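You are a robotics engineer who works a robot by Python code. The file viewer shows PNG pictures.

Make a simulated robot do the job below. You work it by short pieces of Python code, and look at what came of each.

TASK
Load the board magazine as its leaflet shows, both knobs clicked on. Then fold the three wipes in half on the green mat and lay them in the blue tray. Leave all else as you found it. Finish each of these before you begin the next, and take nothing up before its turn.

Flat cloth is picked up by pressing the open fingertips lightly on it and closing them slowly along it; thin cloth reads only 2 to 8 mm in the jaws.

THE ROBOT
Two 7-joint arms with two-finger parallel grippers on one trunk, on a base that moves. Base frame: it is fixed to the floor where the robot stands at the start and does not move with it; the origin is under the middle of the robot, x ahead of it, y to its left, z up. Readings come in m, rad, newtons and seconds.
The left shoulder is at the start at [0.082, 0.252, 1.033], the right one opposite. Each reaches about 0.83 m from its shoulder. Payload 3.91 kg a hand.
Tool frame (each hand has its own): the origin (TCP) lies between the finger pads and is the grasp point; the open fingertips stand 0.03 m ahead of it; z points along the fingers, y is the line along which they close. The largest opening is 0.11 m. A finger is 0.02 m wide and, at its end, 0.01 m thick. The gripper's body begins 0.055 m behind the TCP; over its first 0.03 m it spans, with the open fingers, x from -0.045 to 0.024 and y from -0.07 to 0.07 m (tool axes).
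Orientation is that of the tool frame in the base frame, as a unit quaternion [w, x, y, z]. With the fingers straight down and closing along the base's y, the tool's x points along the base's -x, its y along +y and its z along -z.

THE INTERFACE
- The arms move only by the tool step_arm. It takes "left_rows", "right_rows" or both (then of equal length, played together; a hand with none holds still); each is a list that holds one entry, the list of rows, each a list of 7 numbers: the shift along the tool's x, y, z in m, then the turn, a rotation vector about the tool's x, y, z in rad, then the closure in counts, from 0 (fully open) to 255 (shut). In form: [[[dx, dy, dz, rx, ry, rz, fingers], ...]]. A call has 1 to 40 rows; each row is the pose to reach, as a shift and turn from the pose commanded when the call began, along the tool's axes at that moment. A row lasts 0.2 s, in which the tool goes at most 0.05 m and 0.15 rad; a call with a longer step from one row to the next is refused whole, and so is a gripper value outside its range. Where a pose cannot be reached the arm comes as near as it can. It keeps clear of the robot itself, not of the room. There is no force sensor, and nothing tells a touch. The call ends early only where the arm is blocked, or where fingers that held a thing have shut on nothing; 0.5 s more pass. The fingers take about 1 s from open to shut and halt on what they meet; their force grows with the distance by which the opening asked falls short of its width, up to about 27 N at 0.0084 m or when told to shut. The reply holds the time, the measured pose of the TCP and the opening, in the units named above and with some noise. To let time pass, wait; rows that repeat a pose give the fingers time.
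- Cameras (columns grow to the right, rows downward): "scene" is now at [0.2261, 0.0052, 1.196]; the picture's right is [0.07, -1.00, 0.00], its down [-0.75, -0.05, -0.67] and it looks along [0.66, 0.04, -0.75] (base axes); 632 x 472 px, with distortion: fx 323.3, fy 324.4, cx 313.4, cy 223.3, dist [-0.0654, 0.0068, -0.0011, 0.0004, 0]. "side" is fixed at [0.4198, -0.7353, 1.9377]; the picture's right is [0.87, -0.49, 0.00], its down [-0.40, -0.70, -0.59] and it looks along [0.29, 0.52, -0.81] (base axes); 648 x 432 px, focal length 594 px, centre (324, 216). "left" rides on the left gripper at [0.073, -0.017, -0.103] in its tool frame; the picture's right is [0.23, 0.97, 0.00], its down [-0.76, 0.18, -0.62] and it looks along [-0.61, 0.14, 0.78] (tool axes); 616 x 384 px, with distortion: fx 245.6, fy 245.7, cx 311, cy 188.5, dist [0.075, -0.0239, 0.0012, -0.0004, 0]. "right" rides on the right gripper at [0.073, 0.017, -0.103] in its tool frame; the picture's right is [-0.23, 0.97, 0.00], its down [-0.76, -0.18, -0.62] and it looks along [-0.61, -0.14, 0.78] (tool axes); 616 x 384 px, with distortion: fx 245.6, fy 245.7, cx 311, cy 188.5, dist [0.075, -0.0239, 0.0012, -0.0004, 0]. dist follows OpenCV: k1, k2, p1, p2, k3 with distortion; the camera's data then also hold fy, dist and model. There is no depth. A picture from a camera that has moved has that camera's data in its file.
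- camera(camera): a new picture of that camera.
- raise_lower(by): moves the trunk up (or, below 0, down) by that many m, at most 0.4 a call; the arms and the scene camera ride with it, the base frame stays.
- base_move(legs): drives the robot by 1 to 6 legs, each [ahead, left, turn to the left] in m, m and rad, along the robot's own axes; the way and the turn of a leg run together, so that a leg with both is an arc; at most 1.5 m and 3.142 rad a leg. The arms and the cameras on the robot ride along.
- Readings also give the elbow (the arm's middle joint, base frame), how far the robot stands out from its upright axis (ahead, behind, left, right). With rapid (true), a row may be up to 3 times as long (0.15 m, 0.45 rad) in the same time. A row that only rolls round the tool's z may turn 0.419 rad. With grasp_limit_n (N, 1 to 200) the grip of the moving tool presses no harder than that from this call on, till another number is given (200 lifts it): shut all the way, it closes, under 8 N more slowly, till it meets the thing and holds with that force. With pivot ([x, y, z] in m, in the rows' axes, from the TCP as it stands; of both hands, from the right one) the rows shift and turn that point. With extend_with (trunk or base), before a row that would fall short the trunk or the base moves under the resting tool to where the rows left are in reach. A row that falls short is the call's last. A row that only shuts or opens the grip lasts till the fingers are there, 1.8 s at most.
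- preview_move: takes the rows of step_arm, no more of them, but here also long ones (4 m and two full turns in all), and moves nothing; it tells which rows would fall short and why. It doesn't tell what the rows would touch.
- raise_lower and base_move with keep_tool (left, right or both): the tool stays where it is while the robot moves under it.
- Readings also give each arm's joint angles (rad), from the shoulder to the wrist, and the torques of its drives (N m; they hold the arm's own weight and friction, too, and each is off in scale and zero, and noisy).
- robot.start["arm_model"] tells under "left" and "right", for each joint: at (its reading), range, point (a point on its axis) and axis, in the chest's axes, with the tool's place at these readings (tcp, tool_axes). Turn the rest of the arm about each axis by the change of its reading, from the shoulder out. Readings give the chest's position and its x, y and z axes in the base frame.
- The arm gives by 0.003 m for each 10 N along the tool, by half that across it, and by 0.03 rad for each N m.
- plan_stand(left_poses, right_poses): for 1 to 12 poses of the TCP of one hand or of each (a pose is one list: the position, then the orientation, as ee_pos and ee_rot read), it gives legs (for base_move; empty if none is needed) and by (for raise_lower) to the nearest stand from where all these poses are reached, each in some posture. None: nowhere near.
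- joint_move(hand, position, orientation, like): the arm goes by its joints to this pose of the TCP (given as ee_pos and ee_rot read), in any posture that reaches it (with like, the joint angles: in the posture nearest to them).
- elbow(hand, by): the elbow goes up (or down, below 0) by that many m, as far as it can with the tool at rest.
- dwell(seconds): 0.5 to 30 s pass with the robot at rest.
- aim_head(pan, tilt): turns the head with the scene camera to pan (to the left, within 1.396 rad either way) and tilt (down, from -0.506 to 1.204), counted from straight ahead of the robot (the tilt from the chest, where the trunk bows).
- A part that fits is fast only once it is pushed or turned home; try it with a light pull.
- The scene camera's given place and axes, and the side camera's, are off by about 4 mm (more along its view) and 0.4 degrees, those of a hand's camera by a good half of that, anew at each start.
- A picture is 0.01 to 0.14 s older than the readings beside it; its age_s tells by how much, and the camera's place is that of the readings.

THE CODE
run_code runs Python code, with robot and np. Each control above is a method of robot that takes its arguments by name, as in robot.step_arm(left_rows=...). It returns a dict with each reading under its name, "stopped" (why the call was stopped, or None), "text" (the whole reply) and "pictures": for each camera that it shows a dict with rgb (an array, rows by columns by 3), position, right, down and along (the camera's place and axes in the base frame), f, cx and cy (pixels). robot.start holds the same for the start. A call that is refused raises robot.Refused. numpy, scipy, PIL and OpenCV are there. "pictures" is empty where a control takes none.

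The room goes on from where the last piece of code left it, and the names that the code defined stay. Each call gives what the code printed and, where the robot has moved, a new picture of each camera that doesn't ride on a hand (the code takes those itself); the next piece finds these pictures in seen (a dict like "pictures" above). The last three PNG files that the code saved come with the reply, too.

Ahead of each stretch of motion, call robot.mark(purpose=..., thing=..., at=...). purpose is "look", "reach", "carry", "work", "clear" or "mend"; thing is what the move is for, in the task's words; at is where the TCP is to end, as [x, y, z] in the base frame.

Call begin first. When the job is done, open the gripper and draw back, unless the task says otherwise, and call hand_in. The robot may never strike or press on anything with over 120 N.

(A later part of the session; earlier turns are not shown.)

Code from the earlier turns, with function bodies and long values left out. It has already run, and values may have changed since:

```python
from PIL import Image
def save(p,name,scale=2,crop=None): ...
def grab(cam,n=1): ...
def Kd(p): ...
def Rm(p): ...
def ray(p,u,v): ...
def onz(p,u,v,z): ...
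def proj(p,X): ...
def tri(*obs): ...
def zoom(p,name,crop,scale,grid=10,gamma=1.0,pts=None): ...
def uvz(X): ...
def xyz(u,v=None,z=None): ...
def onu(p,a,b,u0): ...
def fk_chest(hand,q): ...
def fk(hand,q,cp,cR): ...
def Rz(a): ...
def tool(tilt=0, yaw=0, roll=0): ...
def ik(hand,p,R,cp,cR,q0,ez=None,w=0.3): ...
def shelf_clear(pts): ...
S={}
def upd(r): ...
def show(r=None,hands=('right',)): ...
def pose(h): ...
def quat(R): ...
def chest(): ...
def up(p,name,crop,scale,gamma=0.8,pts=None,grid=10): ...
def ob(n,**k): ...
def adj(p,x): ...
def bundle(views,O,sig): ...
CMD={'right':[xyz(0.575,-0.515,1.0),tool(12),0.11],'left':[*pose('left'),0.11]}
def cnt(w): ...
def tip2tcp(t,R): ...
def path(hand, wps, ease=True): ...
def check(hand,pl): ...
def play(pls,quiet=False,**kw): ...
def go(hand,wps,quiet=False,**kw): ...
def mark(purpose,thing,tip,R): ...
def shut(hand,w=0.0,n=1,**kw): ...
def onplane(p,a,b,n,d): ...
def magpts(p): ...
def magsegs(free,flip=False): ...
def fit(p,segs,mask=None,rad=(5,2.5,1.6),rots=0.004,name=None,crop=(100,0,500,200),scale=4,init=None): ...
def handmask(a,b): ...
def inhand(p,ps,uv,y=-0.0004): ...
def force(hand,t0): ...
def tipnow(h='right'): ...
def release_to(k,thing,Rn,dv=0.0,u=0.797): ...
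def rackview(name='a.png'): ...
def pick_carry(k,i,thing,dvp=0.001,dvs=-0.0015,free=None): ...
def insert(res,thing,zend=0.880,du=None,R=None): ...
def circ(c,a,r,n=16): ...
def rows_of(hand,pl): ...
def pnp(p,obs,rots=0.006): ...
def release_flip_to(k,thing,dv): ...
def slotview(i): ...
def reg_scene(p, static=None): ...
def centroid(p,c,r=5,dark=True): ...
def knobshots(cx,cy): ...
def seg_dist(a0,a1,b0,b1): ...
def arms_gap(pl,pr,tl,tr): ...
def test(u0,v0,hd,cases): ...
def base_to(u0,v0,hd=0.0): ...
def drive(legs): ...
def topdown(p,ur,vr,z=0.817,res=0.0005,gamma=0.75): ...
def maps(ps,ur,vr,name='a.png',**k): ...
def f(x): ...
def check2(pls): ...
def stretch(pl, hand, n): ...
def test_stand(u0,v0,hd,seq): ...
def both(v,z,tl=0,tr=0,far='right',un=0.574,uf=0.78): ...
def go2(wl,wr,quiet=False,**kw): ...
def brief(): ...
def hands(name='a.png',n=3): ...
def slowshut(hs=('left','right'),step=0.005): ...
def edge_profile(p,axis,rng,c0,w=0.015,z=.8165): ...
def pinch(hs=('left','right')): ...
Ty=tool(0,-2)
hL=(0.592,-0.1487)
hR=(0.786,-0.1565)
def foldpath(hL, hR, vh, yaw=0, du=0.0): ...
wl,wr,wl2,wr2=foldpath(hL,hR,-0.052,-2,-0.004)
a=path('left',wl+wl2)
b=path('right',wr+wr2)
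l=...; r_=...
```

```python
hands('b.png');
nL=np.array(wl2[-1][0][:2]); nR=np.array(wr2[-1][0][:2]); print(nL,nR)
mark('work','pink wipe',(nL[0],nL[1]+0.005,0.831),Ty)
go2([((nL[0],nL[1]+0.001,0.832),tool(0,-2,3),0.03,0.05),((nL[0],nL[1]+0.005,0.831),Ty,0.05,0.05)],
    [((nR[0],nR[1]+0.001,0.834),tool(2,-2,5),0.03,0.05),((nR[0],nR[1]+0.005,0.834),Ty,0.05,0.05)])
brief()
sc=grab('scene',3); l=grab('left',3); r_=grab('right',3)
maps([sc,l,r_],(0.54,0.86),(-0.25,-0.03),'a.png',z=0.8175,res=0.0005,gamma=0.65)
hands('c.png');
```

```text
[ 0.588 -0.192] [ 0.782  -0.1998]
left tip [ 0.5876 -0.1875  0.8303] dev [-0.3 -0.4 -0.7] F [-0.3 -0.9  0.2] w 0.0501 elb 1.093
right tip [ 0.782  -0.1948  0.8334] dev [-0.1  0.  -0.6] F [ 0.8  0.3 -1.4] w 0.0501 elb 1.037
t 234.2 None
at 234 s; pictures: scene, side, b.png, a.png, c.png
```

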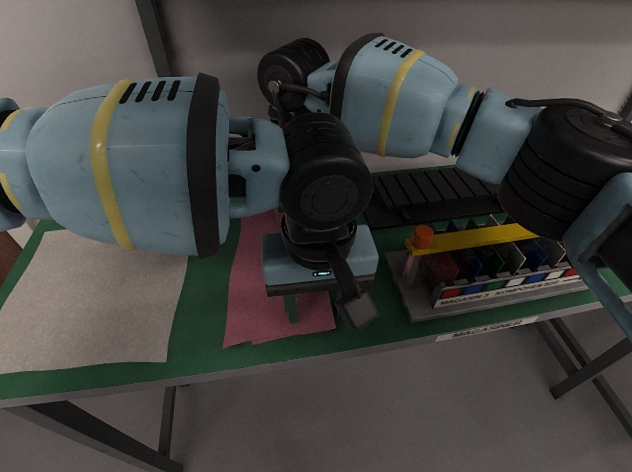

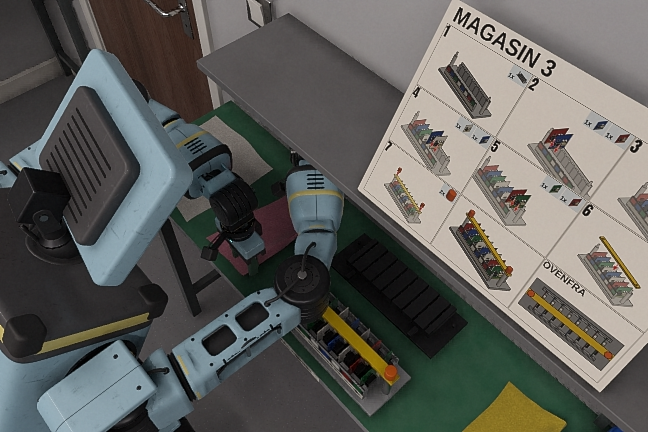

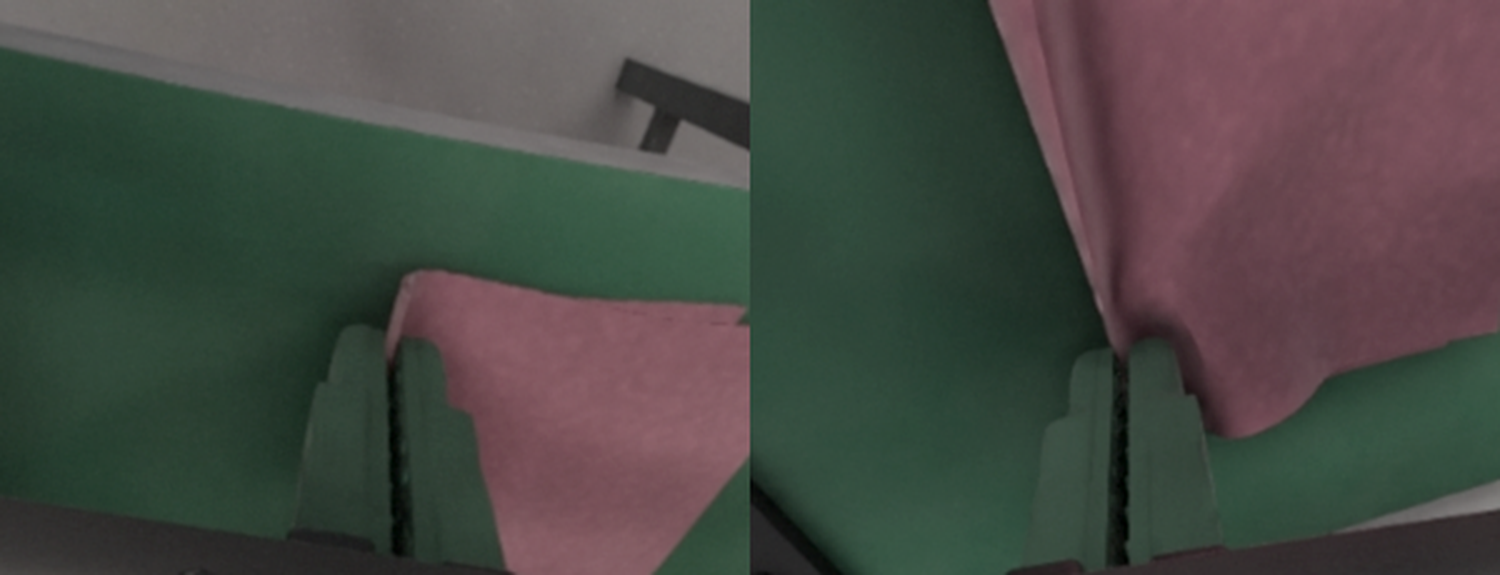

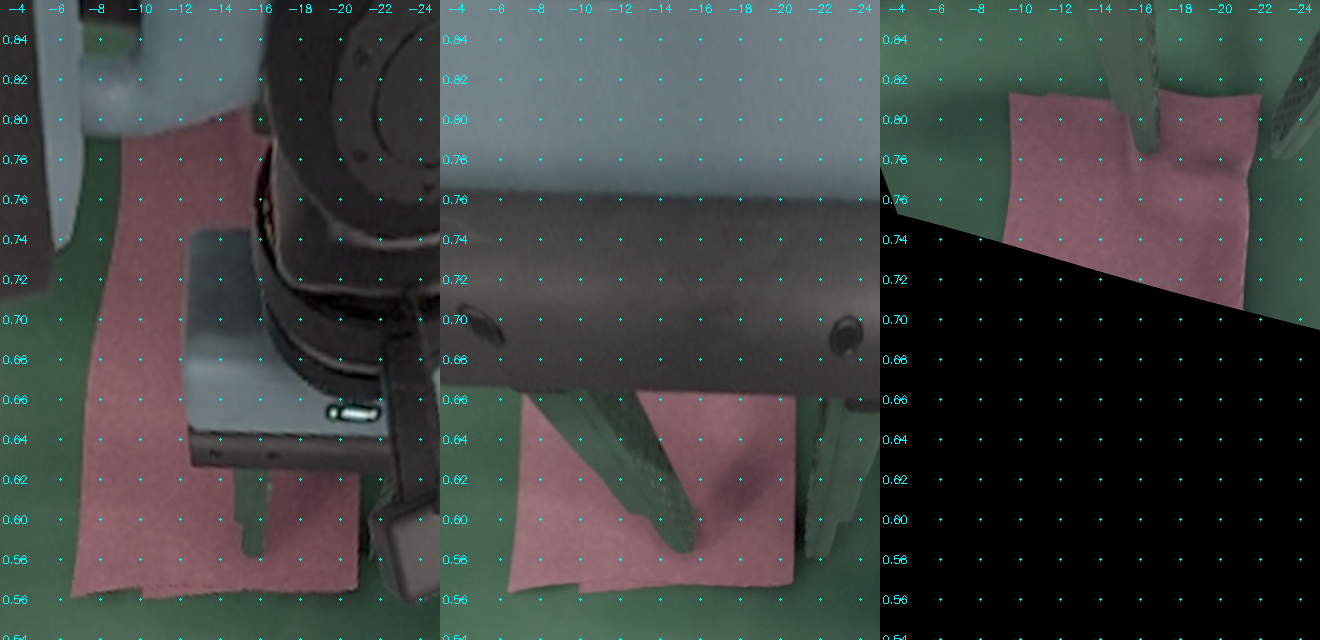

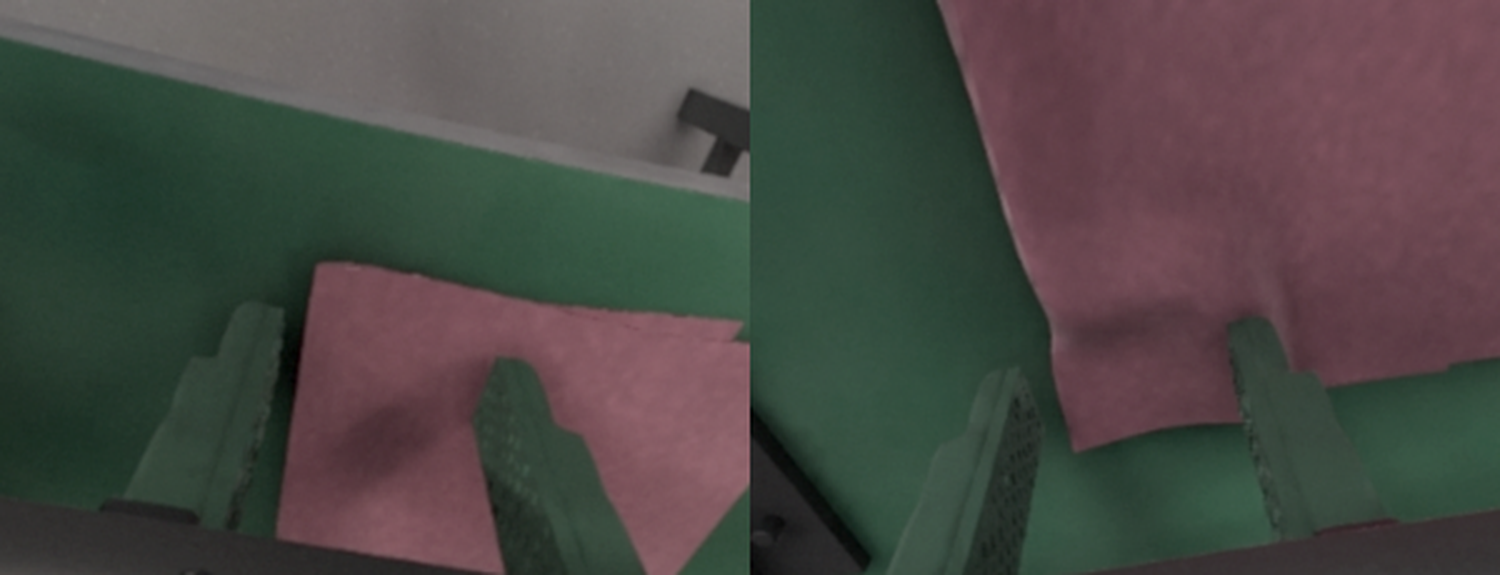

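```python
print('knob left edge',uvz(onz(sc,413,238,0.92)).round(3),'bar end',uvz(onz(sc,405,241,0.905)).round(3),uvz(onz(sc,410,256,0.905)).round(3))
wl=[((0.588,-0.186,0.829),None,None,0.05),((0.588,-0.186,0.8217),None,None,0.02),((0.588,-0.218,0.8217),None,None,0.027)]
wr=[((0.782,-0.205,0.835),None,None,0.06),((0.782,-0.205,0.8200),None,None,0.04),((0.782,-0.228,0.8200),None,None,0.0195)]
a=path('left',wl); b=path('right',wr); print(len(a),len(b))
if len(a)==len(b) and check2({'left':a,'right':b}):
    mark('work','pink wipe',wl[-1][0],Ty)
    play({'left':a,'right':b},quiet=True); brief()
    sc=grab('scene',3); l=grab('left',3); r_=grab('right',3)
    maps([sc,l,r_],(0.54,0.86),(-0.27,-0.05),'a.png',z=0.8175,res=0.0005,gamma=0.65)
    hands('c.png');
```

```text
knob left edge [ 0.611 -0.307  0.92 ] bar end [ 0.62  -0.304  0.905] [ 0.596 -0.301  0.905]
9 9
rows 9 gap 0.021 shelf 0.101 err 0.0 | every row is in reach
left tip [ 0.588  -0.2172  0.822 ] dev [0.2 0.6 0.3] F [-0.   0.4  3.5] w 0.0504 elb 1.087
right tip [ 0.7819 -0.2275  0.8206] dev [-0.2  0.3  0.6] F [1.4 2.  1.2] w 0.0504 elb 1.03
t 236.4 None
at 236 s; pictures: scene, side, a.png, c.png
```

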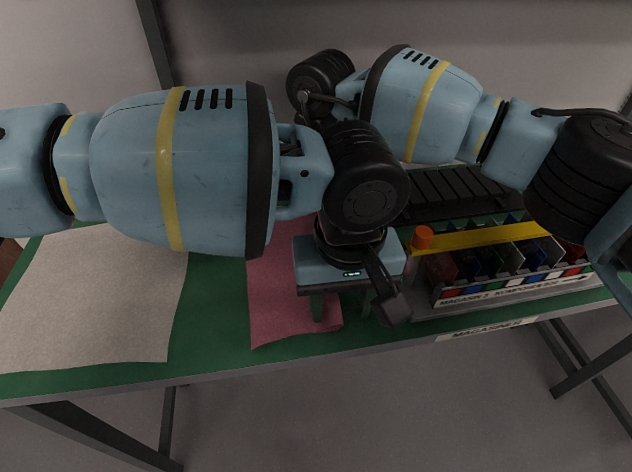

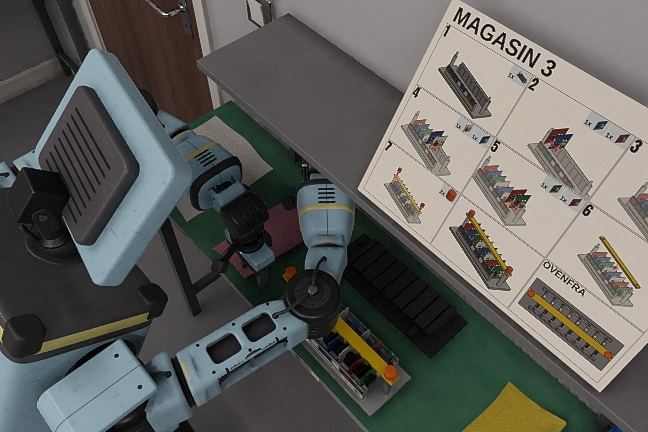

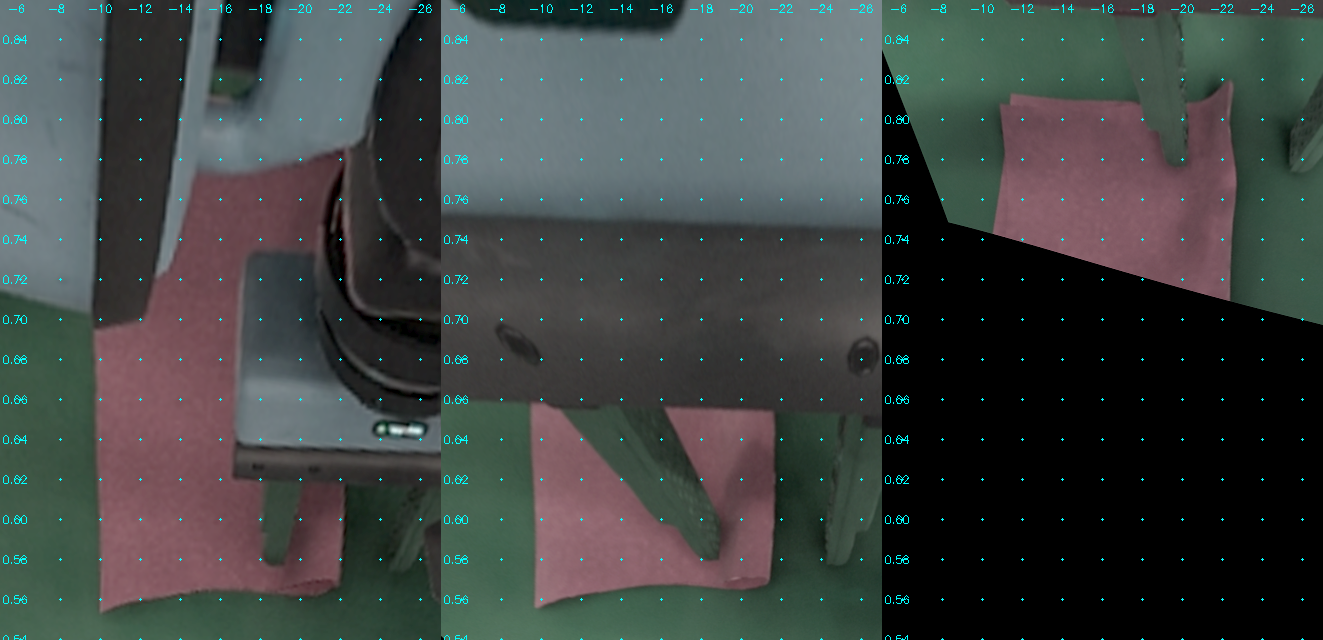

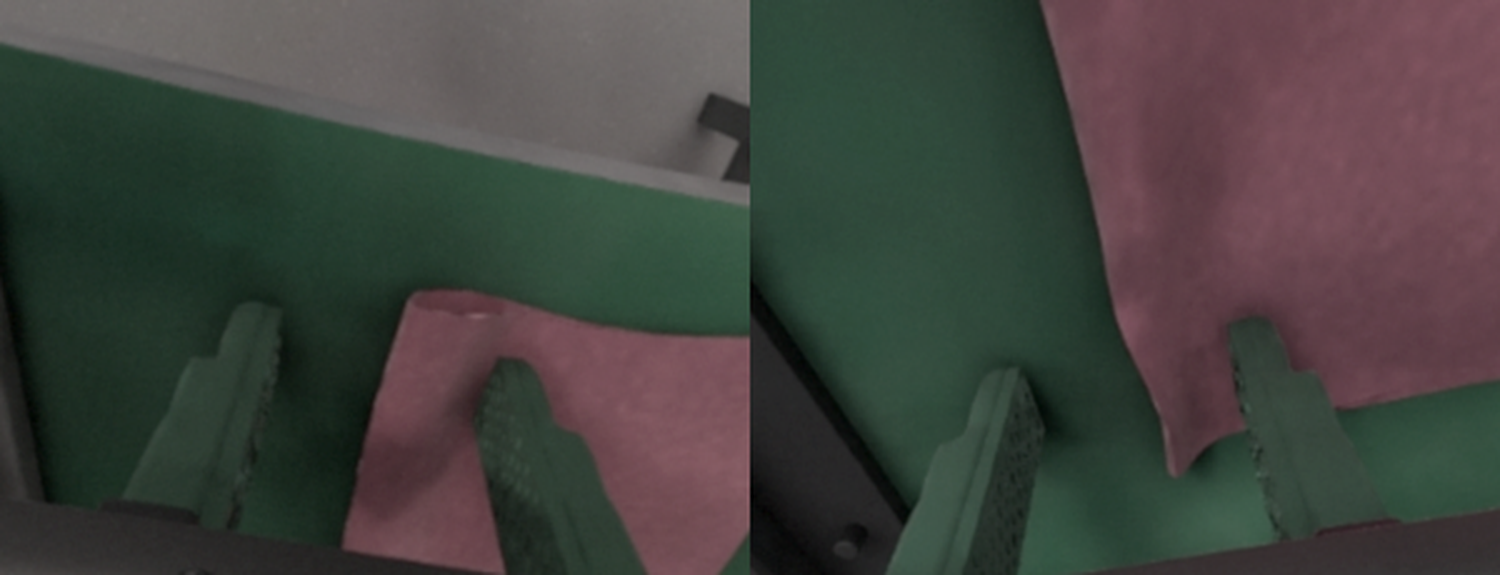

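```python
wl=[((0.588,-0.216,0.845),None,None,0.08),((0.59,-0.152,0.875),tool(2,-2),0.064,0.12)]
wr=[((0.782,-0.226,0.845),None,None,0.08),((0.775,-0.160,0.875),tool(4,-2),0.064,0.125)]
a=path('left',wl); b=path('right',wr); print(len(a),len(b))
if check2({'left':a,'right':b}):
    mark('clear','pink wipe',wl[-1][0],wl[-1][1])
    play({'left':a,'right':b},quiet=True)
    sc=grab('scene',3); l=grab('left',3); r_=grab('right',3)
    maps([sc,l,r_],(0.54,0.86),(-0.27,-0.05),'a.png',z=0.8175,res=0.0005,gamma=0.65)
    mark('reach','white wipe',(0.59,0.12,0.875),wl[-1][1])
    drive([base_to(0.15,0.143,0)])
    for h in CMD: CMD[h][:2]=pose(h)
    brief()
    sc=grab('scene',3); l=grab('left',3); r_=grab('right',3)
    maps([l,r_],(0.53,0.86),(-0.04,0.27),'b.png',z=0.817,res=0.0005,gamma=0.65)
```

```text
5 5
rows 5 gap 0.021 shelf 0.075 err 0.0 | every row is in reach
stopped None base [0.149 0.14  0.   ] 0.22
right dev [-0.  -5.1 -0. ] [0.774 0.117 0.875]
left dev [ 0.  -4.1 -0.4] [0.589 0.124 0.875]
left tip [0.5886 0.1199 0.8746] dev [0. 0. 0.] F [-0.5 -0.   0.4] w 0.0639 elb 1.121
right tip [0.7737 0.112  0.875 ] dev [0. 0. 0.] F [ 0.5  1.1 -0.4] w 0.0637 elb 1.06
t 241.1 None
at 241 s; pictures: scene, side, a.png, b.png
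```

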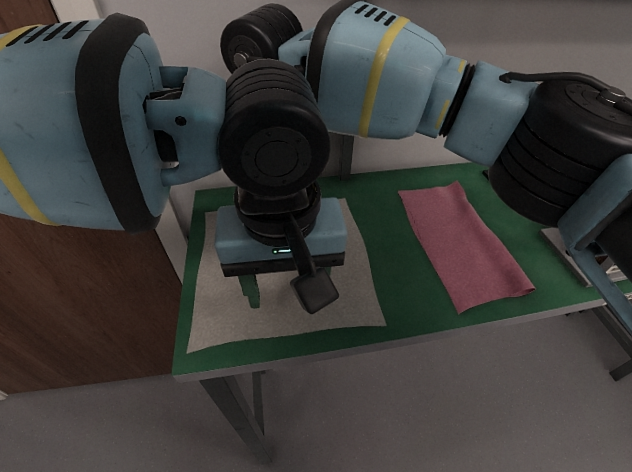

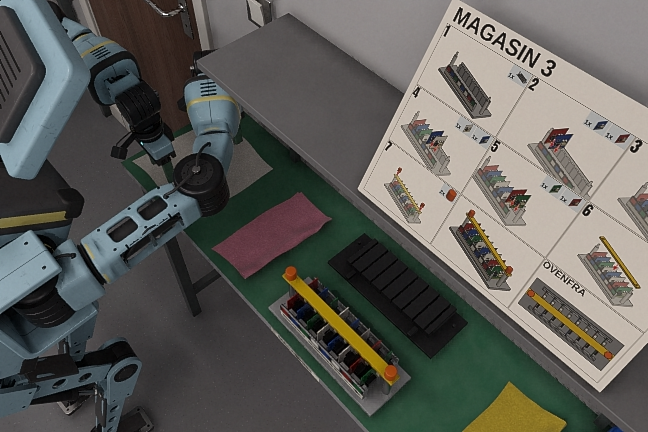

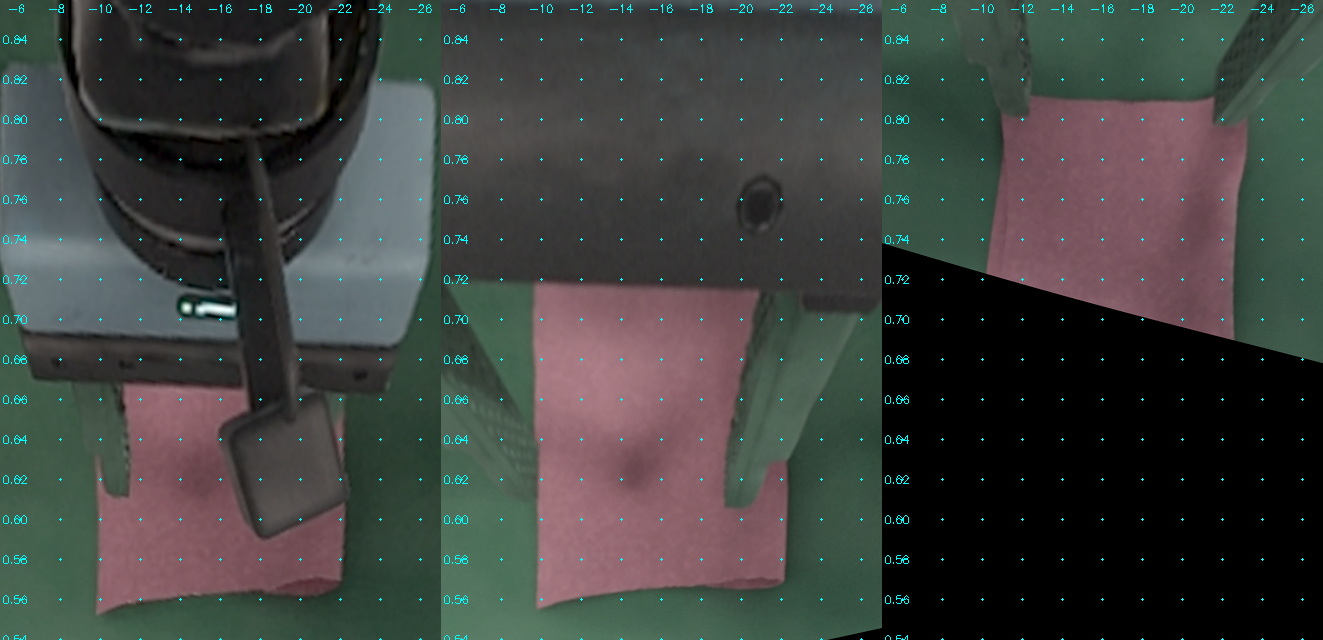

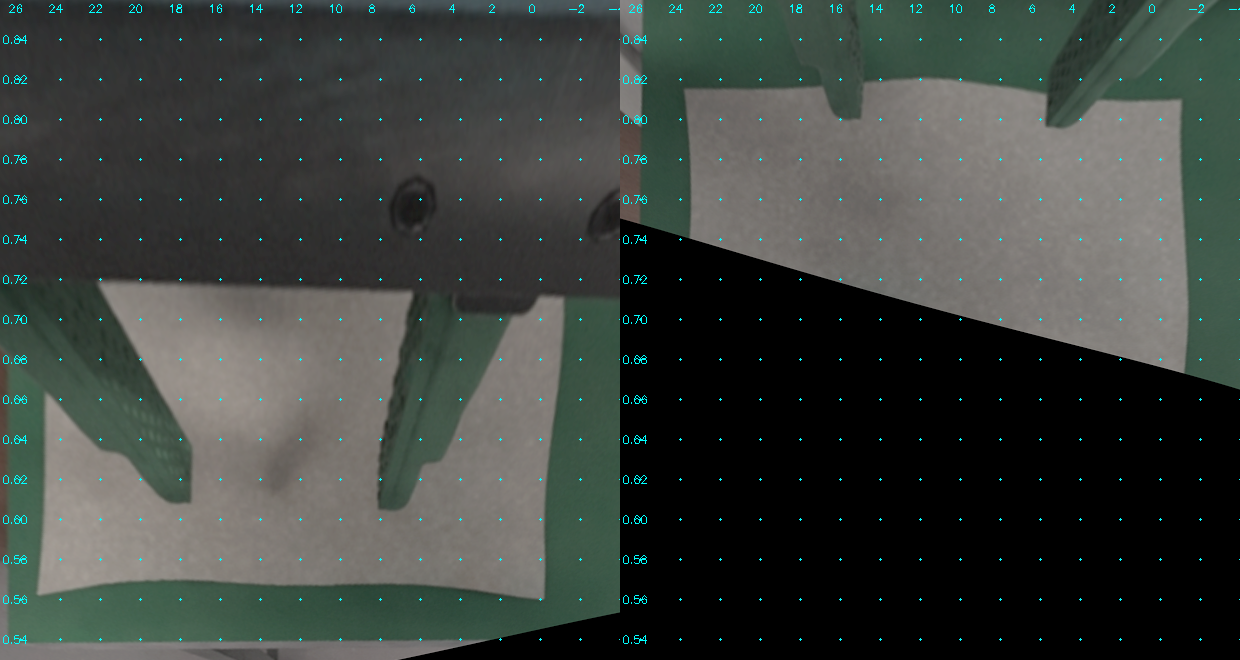

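```python
PNK=dict(cn=(0.567,-0.222),cf=(0.811,-0.231),en=(0.556,-0.099),ef=(0.810,-0.111))
brief()
Ty=tool(0,-2.5)
hL=(0.594,0.1235-0.001+0.012); hR=(0.787,0.1125+0.001+0.012)
wl=[((*hL,0.83),Ty,0.064,0.08)]
wr=[((*hR,0.8285),Ty,0.064,0.085)]
a=path('left',wl); b=path('right',wr); print(len(a),len(b))
if check2({'left':a,'right':b}):
    mark('reach','white wipe',(*hL,0.8198),Ty)
    r=play({'left':a,'right':b},quiet=True)
    TQ={h:np.array(S[h+'_joint torques']) for h in CMD}
    go2([((*hL,0.8198),None,None,0.025)],[((*hR,0.818),None,None,0.025)])
    brief()
    l0=grab('left',2); r0=grab('right',2)
    maps([l0,r0],(0.53,0.86),(-0.04,0.27),'b.png',z=0.817,res=0.0005,gamma=0.65)
    ok=all(pose(h)[0][2]-CMD[h][0][2]>0.001 for h in CMD)
    if ok:
        slowshut(step=0.006); brief()
        l=grab('left',3); r_=grab('right',3)
        maps([l,r_],(0.53,0.86),(-0.04,0.27),'a.png',z=0.817,res=0.0005,gamma=0.65)
```

```text
left tip [0.5886 0.1199 0.8746] dev [0. 0. 0.] F [-0.5 -0.   0.4] w 0.0639 elb 1.121
right tip [0.7737 0.112  0.875 ] dev [0. 0. 0.] F [ 0.5  1.1 -0.4] w 0.0637 elb 1.06
t 241.1 None
3 3
rows 3 gap 0.017 shelf 0.093 err 0.0 | every row is in reach
left tip [0.594  0.134  0.8216] dev [-0.1 -0.6  1.8] F [1.4 0.3 3.5] w 0.0637 elb 1.087
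right tip [0.7867 0.1256 0.8203] dev [-0.3  0.1  2.3] F [-0.1 -0.3  5.5] w 0.0637 elb 1.032
t 243.7 None
left tip [0.5934 0.1334 0.8218] dev [-0.7 -1.   2. ] F [ 2.1 -1.6  1.1] w 0.0023 elb 1.086
right tip [0.7865 0.1266 0.8205] dev [-0.6  0.9  2.5] F [-1.5  1.4  4.9] w 0.0021 elb 1.031
t 252.7 None
at 253 s; pictures: scene, side, b.png, a.png
```

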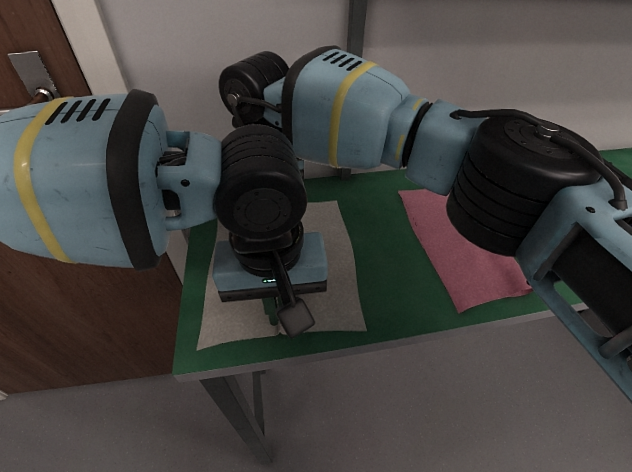

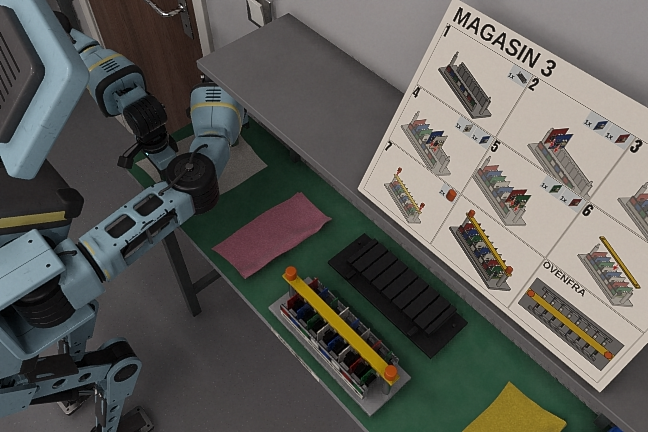

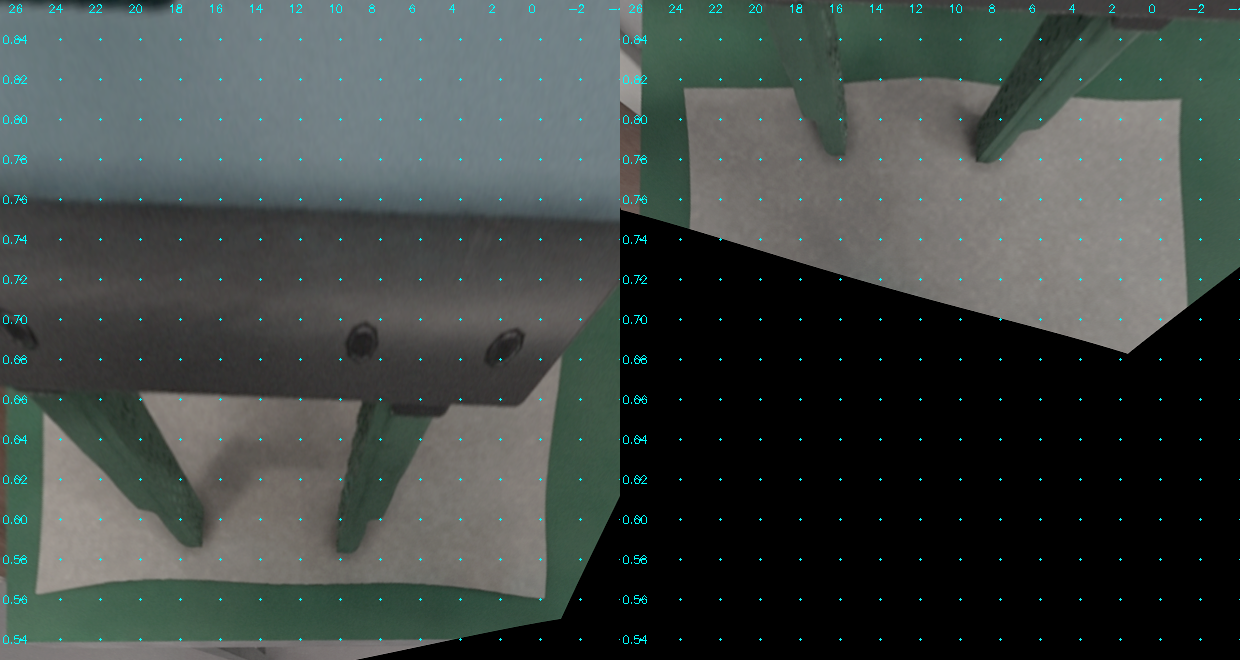

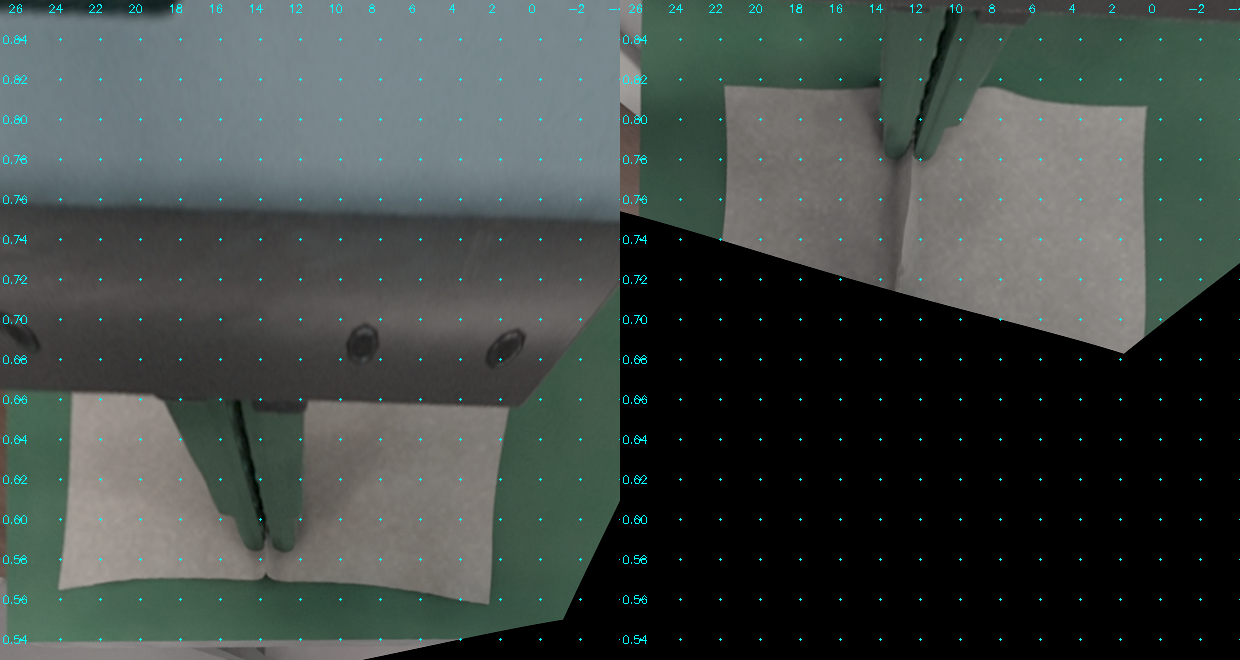

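```python
yaw=-2.5; d=hR[1]-hL[1]; uL=hL[0]-0.004; uR=hR[0]-0.004; vh=0.052; vm=hL[1]+0.25*(vh-hL[1])
wl=[((*hL,0.84),None,None,0.06),((uL,vm,0.922),tool(6,yaw,0),None,0.09),((uL,vh,0.945),tool(8,yaw,0),None,0.09)]
wr=[((*hR,0.8385),None,None,0.06),((uR,vm+d,0.9205),tool(6,yaw,12),None,0.09),((uR,vh+d,0.9435),tool(8,yaw,20),None,0.09)]
wl2=[((uL,vh+0.03,0.918),None,None,0.08),((uL,vh+0.12,0.838),tool(1,yaw,-5),None,0.08),((uL,vh+0.135,0.829),tool(0,yaw,-6),None,0.05)]
wr2=[((uR,vh+d+0.03,0.9165),tool(8,yaw,14),None,0.08),((uR,vh+d+0.12,0.8365),tool(4,yaw,0),None,0.08),((uR,vh+d+0.135,0.8275),tool(3,yaw,-2),None,0.05)]
a=path('left',wl+wl2); b=path('right',wr+wr2); print(len(a),len(b))
if len(a)==len(b) and check2({'left':a,'right':b}):
    mark('work','white wipe',wl2[-1][0],wl2[-1][1])
    play({'left':a,'right':b},quiet=True); brief()
    sc=grab('scene',3); l=grab('left',3); r_=grab('right',3)
    maps([sc,l,r_],(0.54,0.86),(0.03,0.25),'a.png',z=0.8175,res=0.0005,gamma=0.65)
    hands('b.png');
```

```text
24 24
rows 24 gap 0.018 shelf 0.021 err 0.0 | every row is in reach
left tip [0.5899 0.1865 0.8288] dev [-0.3 -0.6 -0.2] F [0.7 1.  0.7] w 0.0023 elb 1.085
right tip [0.7833 0.178  0.8276] dev [ 0.4 -0.1  0.1] F [-0.8  1.4  2.3] w 0.0023 elb 1.037
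t 258.0 None
at 258 s; pictures: scene, side, a.png, b.png
```

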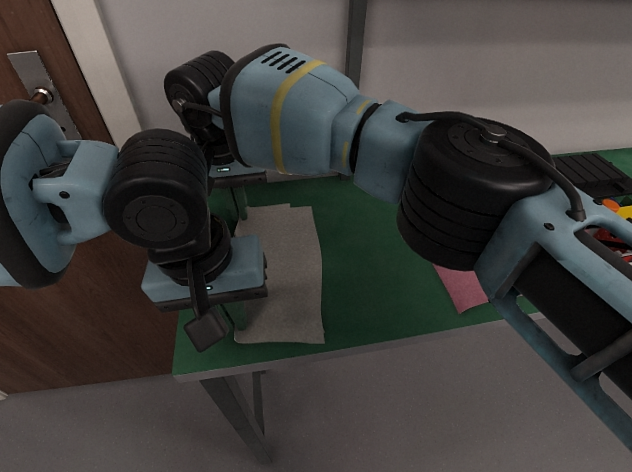

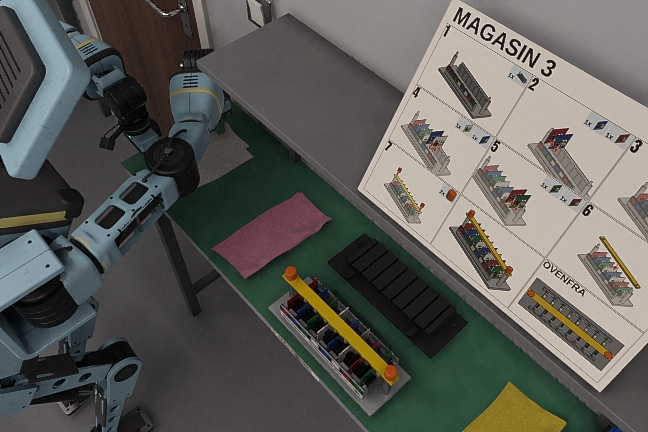

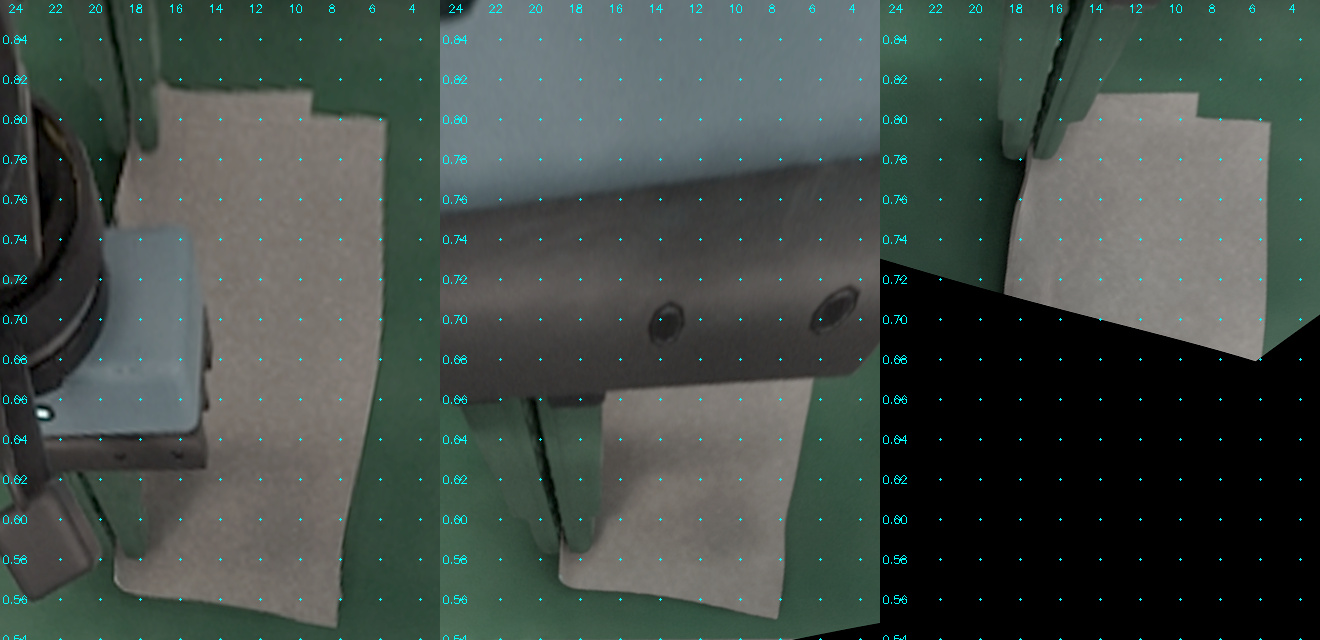

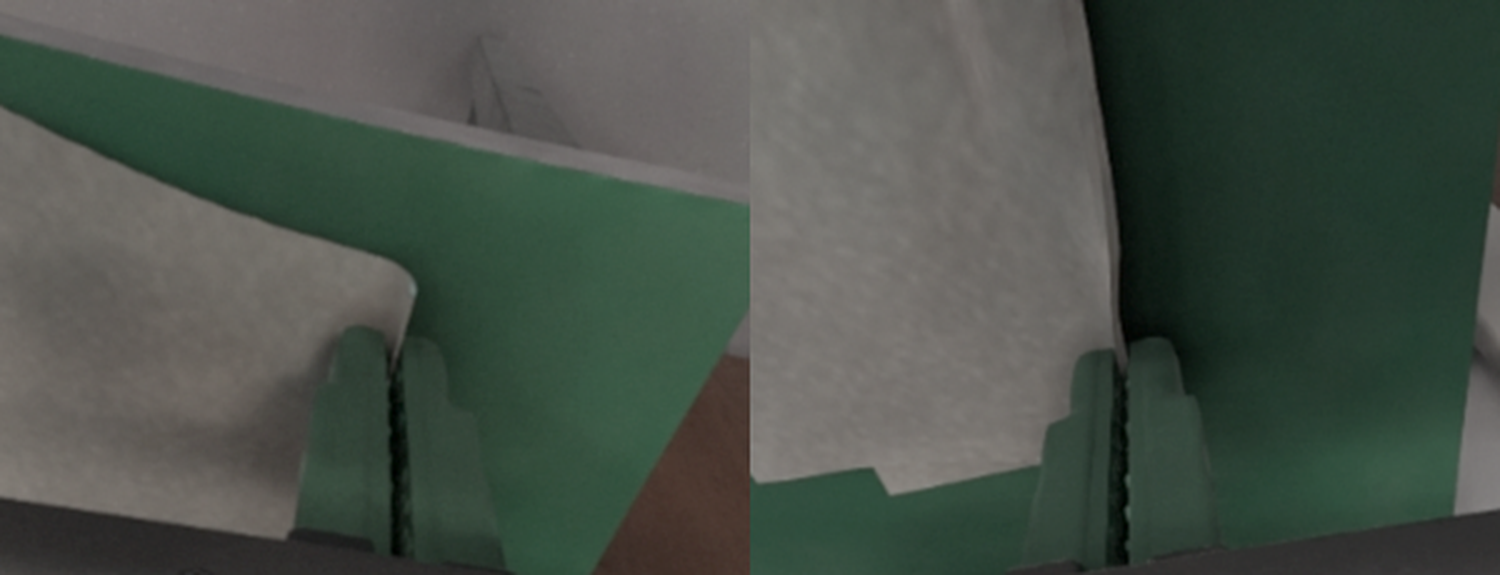

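```python
Ty=tool(0,-2.5)
wl=[((0.590,0.187,0.832),tool(0,-2.5,-3),0.03,0.05),((0.590,0.187,0.831),Ty,0.056,0.05),((0.590,0.187,0.8217),None,None,0.025),((0.591,0.190,0.8217),None,None,0.0028)]
wr=[((0.783,0.177,0.831),tool(2,-2.5,-1),0.03,0.05),((0.783,0.174,0.830),Ty,0.056,0.05),((0.783,0.174,0.8200),None,None,0.025),((0.784,0.206,0.8200),None,None,0.027)]
a=path('left',wl); b=path('right',wr); print(len(a),len(b))
if len(a)==len(b) and check2({'left':a,'right':b}):
    mark('work','white wipe',wr[-1][0],Ty)
    play({'left':a,'right':b},quiet=True); brief()
    sc=grab('scene',3); l=grab('left',3); r_=grab('right',3)
    maps([sc,l,r_],(0.54,0.86),(0.05,0.27),'a.png',z=0.8175,res=0.0005,gamma=0.65)
    hands('b.png');
```

```text
12 12
rows 12 gap -0.023 shelf 0.124 err 0.0 | right hand would fall short: row 10, 11, 12 (row 10: the arm would meet the robot's body; short by 0.004 m and 0.0 rad; no clear posture reaches the last pose from here; it does with the base 0.1 m ahead and 0.0 to the left; it does with the tool turned by [0.209, -0.157, 0.0] rad about the base axes; with extend_with the robot looks for a place from which the rows are in reach)
at 258 s; pictures: scene, side
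```

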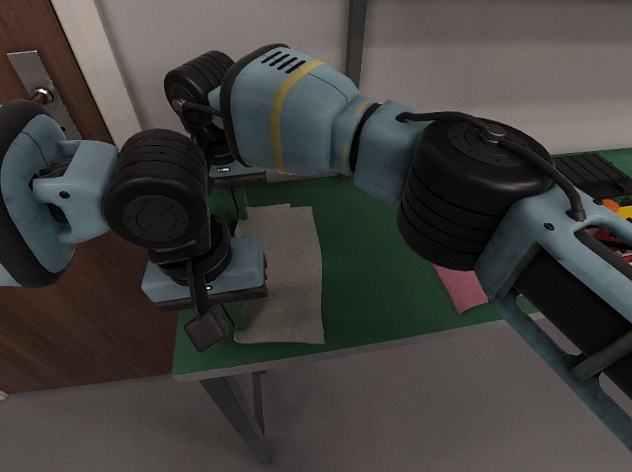

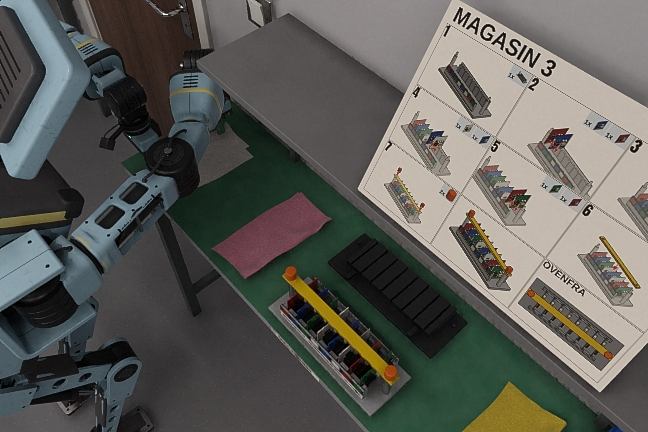

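```python
Rs_=tool(0,-2.5,9); zs=0.8200+0.034*np.sin(np.radians(9))-0.0003
wl=[((0.590,0.187,0.832),tool(0,-2.5,-3),0.03,0.05),((0.590,0.187,0.831),Ty,0.056,0.05),((0.590,0.187,0.8217),None,None,0.025),((0.591,0.190,0.8217),None,None,0.0028)]
wr=[((0.783,0.177,0.833),tool(2,-2.5,3),0.03,0.05),((0.783,0.173,0.835),Rs_,0.056,0.05),((0.783,0.173,zs),None,None,0.025),((0.784,0.205,zs),None,None,0.027)]
a=path('left',wl); b=path('right',wr); print(len(a),len(b),zs)
if len(a)==len(b) and check2({'left':a,'right':b}):
    mark('work','white wipe',wr[-1][0],Rs_)
    play({'left':a,'right':b},quiet=True); brief()
    sc=grab('scene',3); l=grab('left',3); r_=grab('right',3)
    maps([sc,l,r_],(0.54,0.86),(0.05,0.27),'a.png',z=0.8175,res=0.0005,gamma=0.65)
    hands('b.png');
```

```text
12 12 0.8250187718113678
rows 12 gap 0.023 shelf 0.119 err 0.0 | every row is in reach
left tip [0.5903 0.1896 0.8225] dev [-0.8 -0.3  0.8] F [ 1.1 -0.7 -0.6] w 0.0557 elb 1.089
right tip [0.7839 0.2041 0.8268] dev [-0.2 -0.6  1.9] F [-0.5 -2.1  4. ] w 0.0566 elb 1.028
t 260.8 None
at 261 s; pictures: scene, side, a.png, b.png
```

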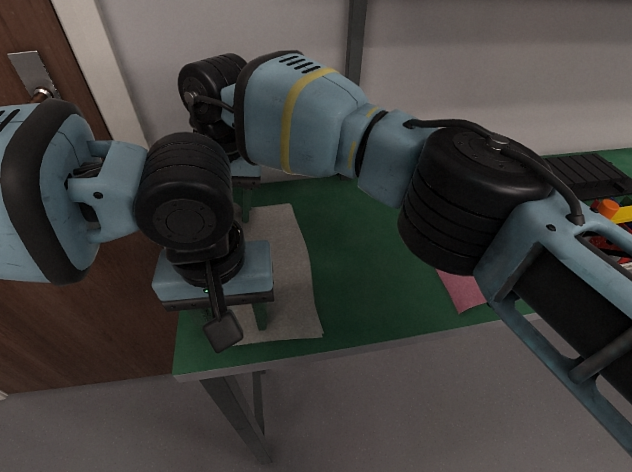

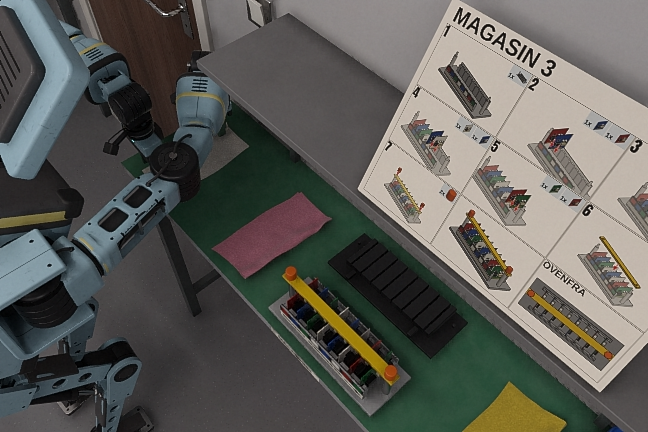

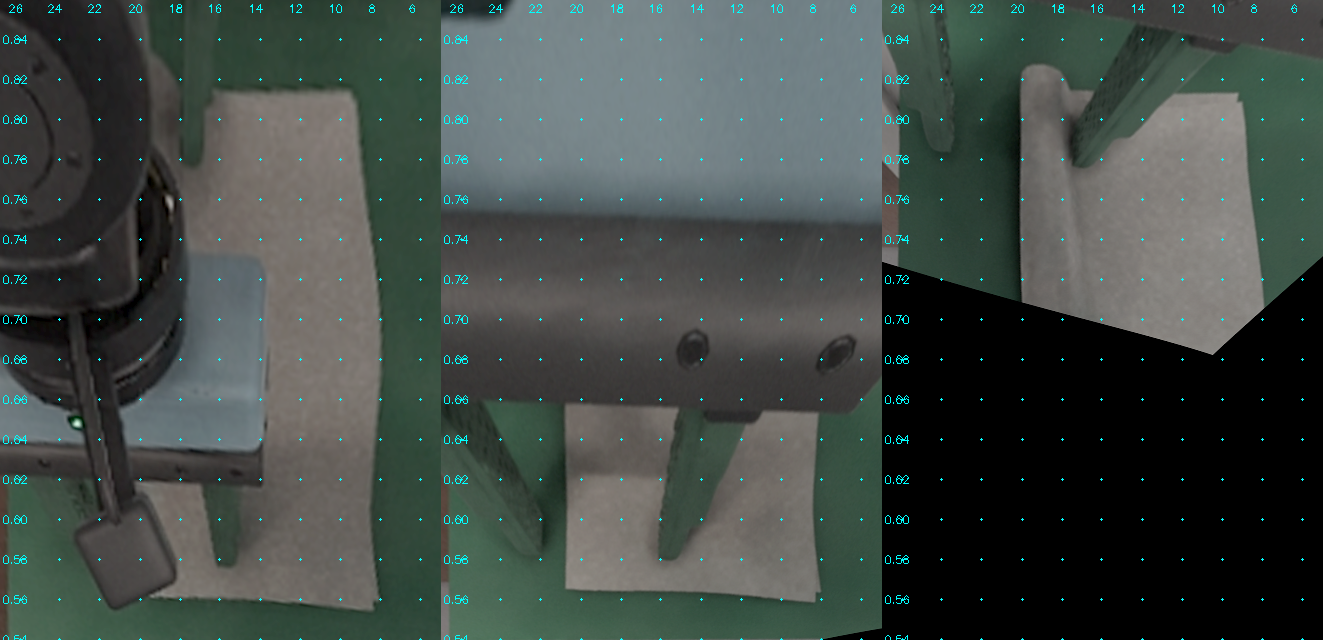

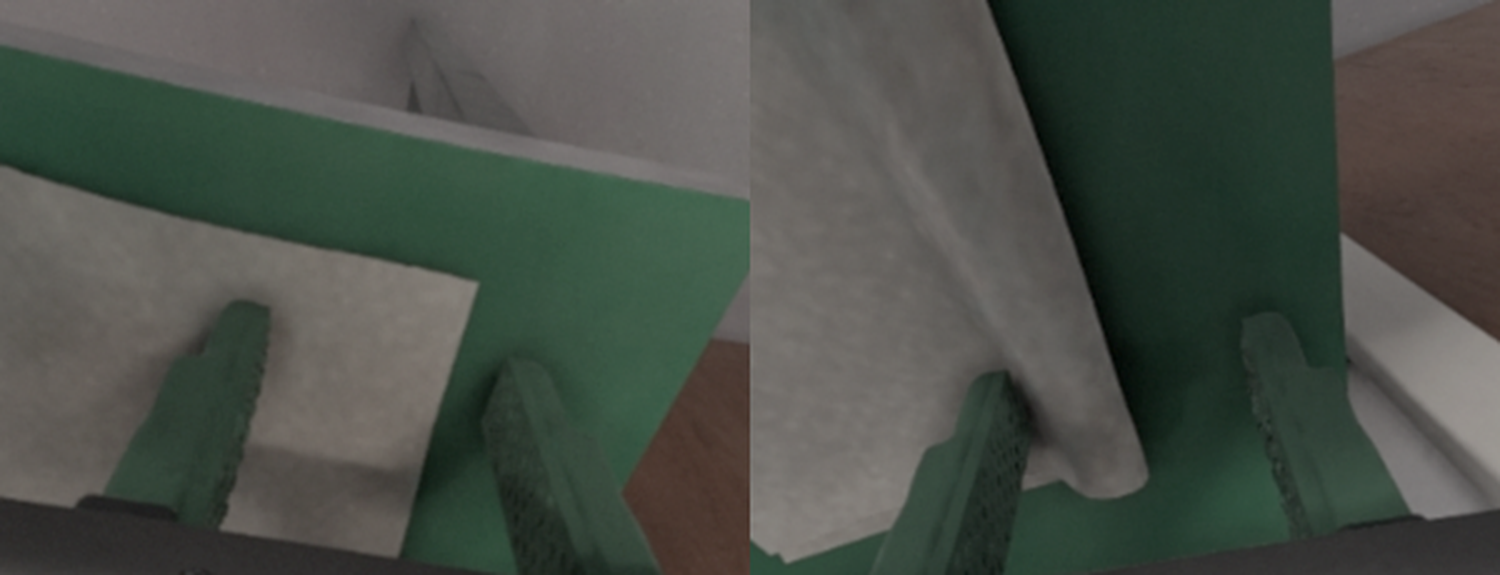

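```python
wl=[((0.591,0.191,0.838),None,None,0.05),((0.597,0.203,0.85),Ty,0.04,0.05)]
wr=[((0.784,0.202,0.843),None,None,0.05),((0.786,0.195,0.852),tool(0,-2.5,3),0.04,0.04)]
a=path('left',wl); b=path('right',wr); print(len(a),len(b))
if check2({'left':a,'right':b}):
    mark('clear','white wipe',wl[-1][0],Ty)
    play({'left':a,'right':b},quiet=True); brief()
    sc=grab('scene',4); l=grab('left',4); r_=grab('right',4); sd=grab('side',3)
    maps([sc,l,r_],(0.54,0.86),(0.05,0.27),'a.png',z=0.8175,res=0.0005,gamma=0.65)
    hands('b.png');
    zoom(sc,'c.png',(190,190,350,360),5,10,0.7)
```

```text
4 4
rows 4 gap 0.012 shelf 0.125 err 0.0 | every row is in reach
left tip [0.5963 0.2024 0.8505] dev [-0.7 -0.4  0.5] F [0.1 0.6 0.1] w 0.0407 elb 1.105
right tip [0.7862 0.1947 0.8524] dev [ 0.2 -0.1  0.4] F [-0.1  1.2  2.3] w 0.0403 elb 1.049
t 262.2 None
at 262 s; pictures: scene, side, a.png, b.png, c.png
```

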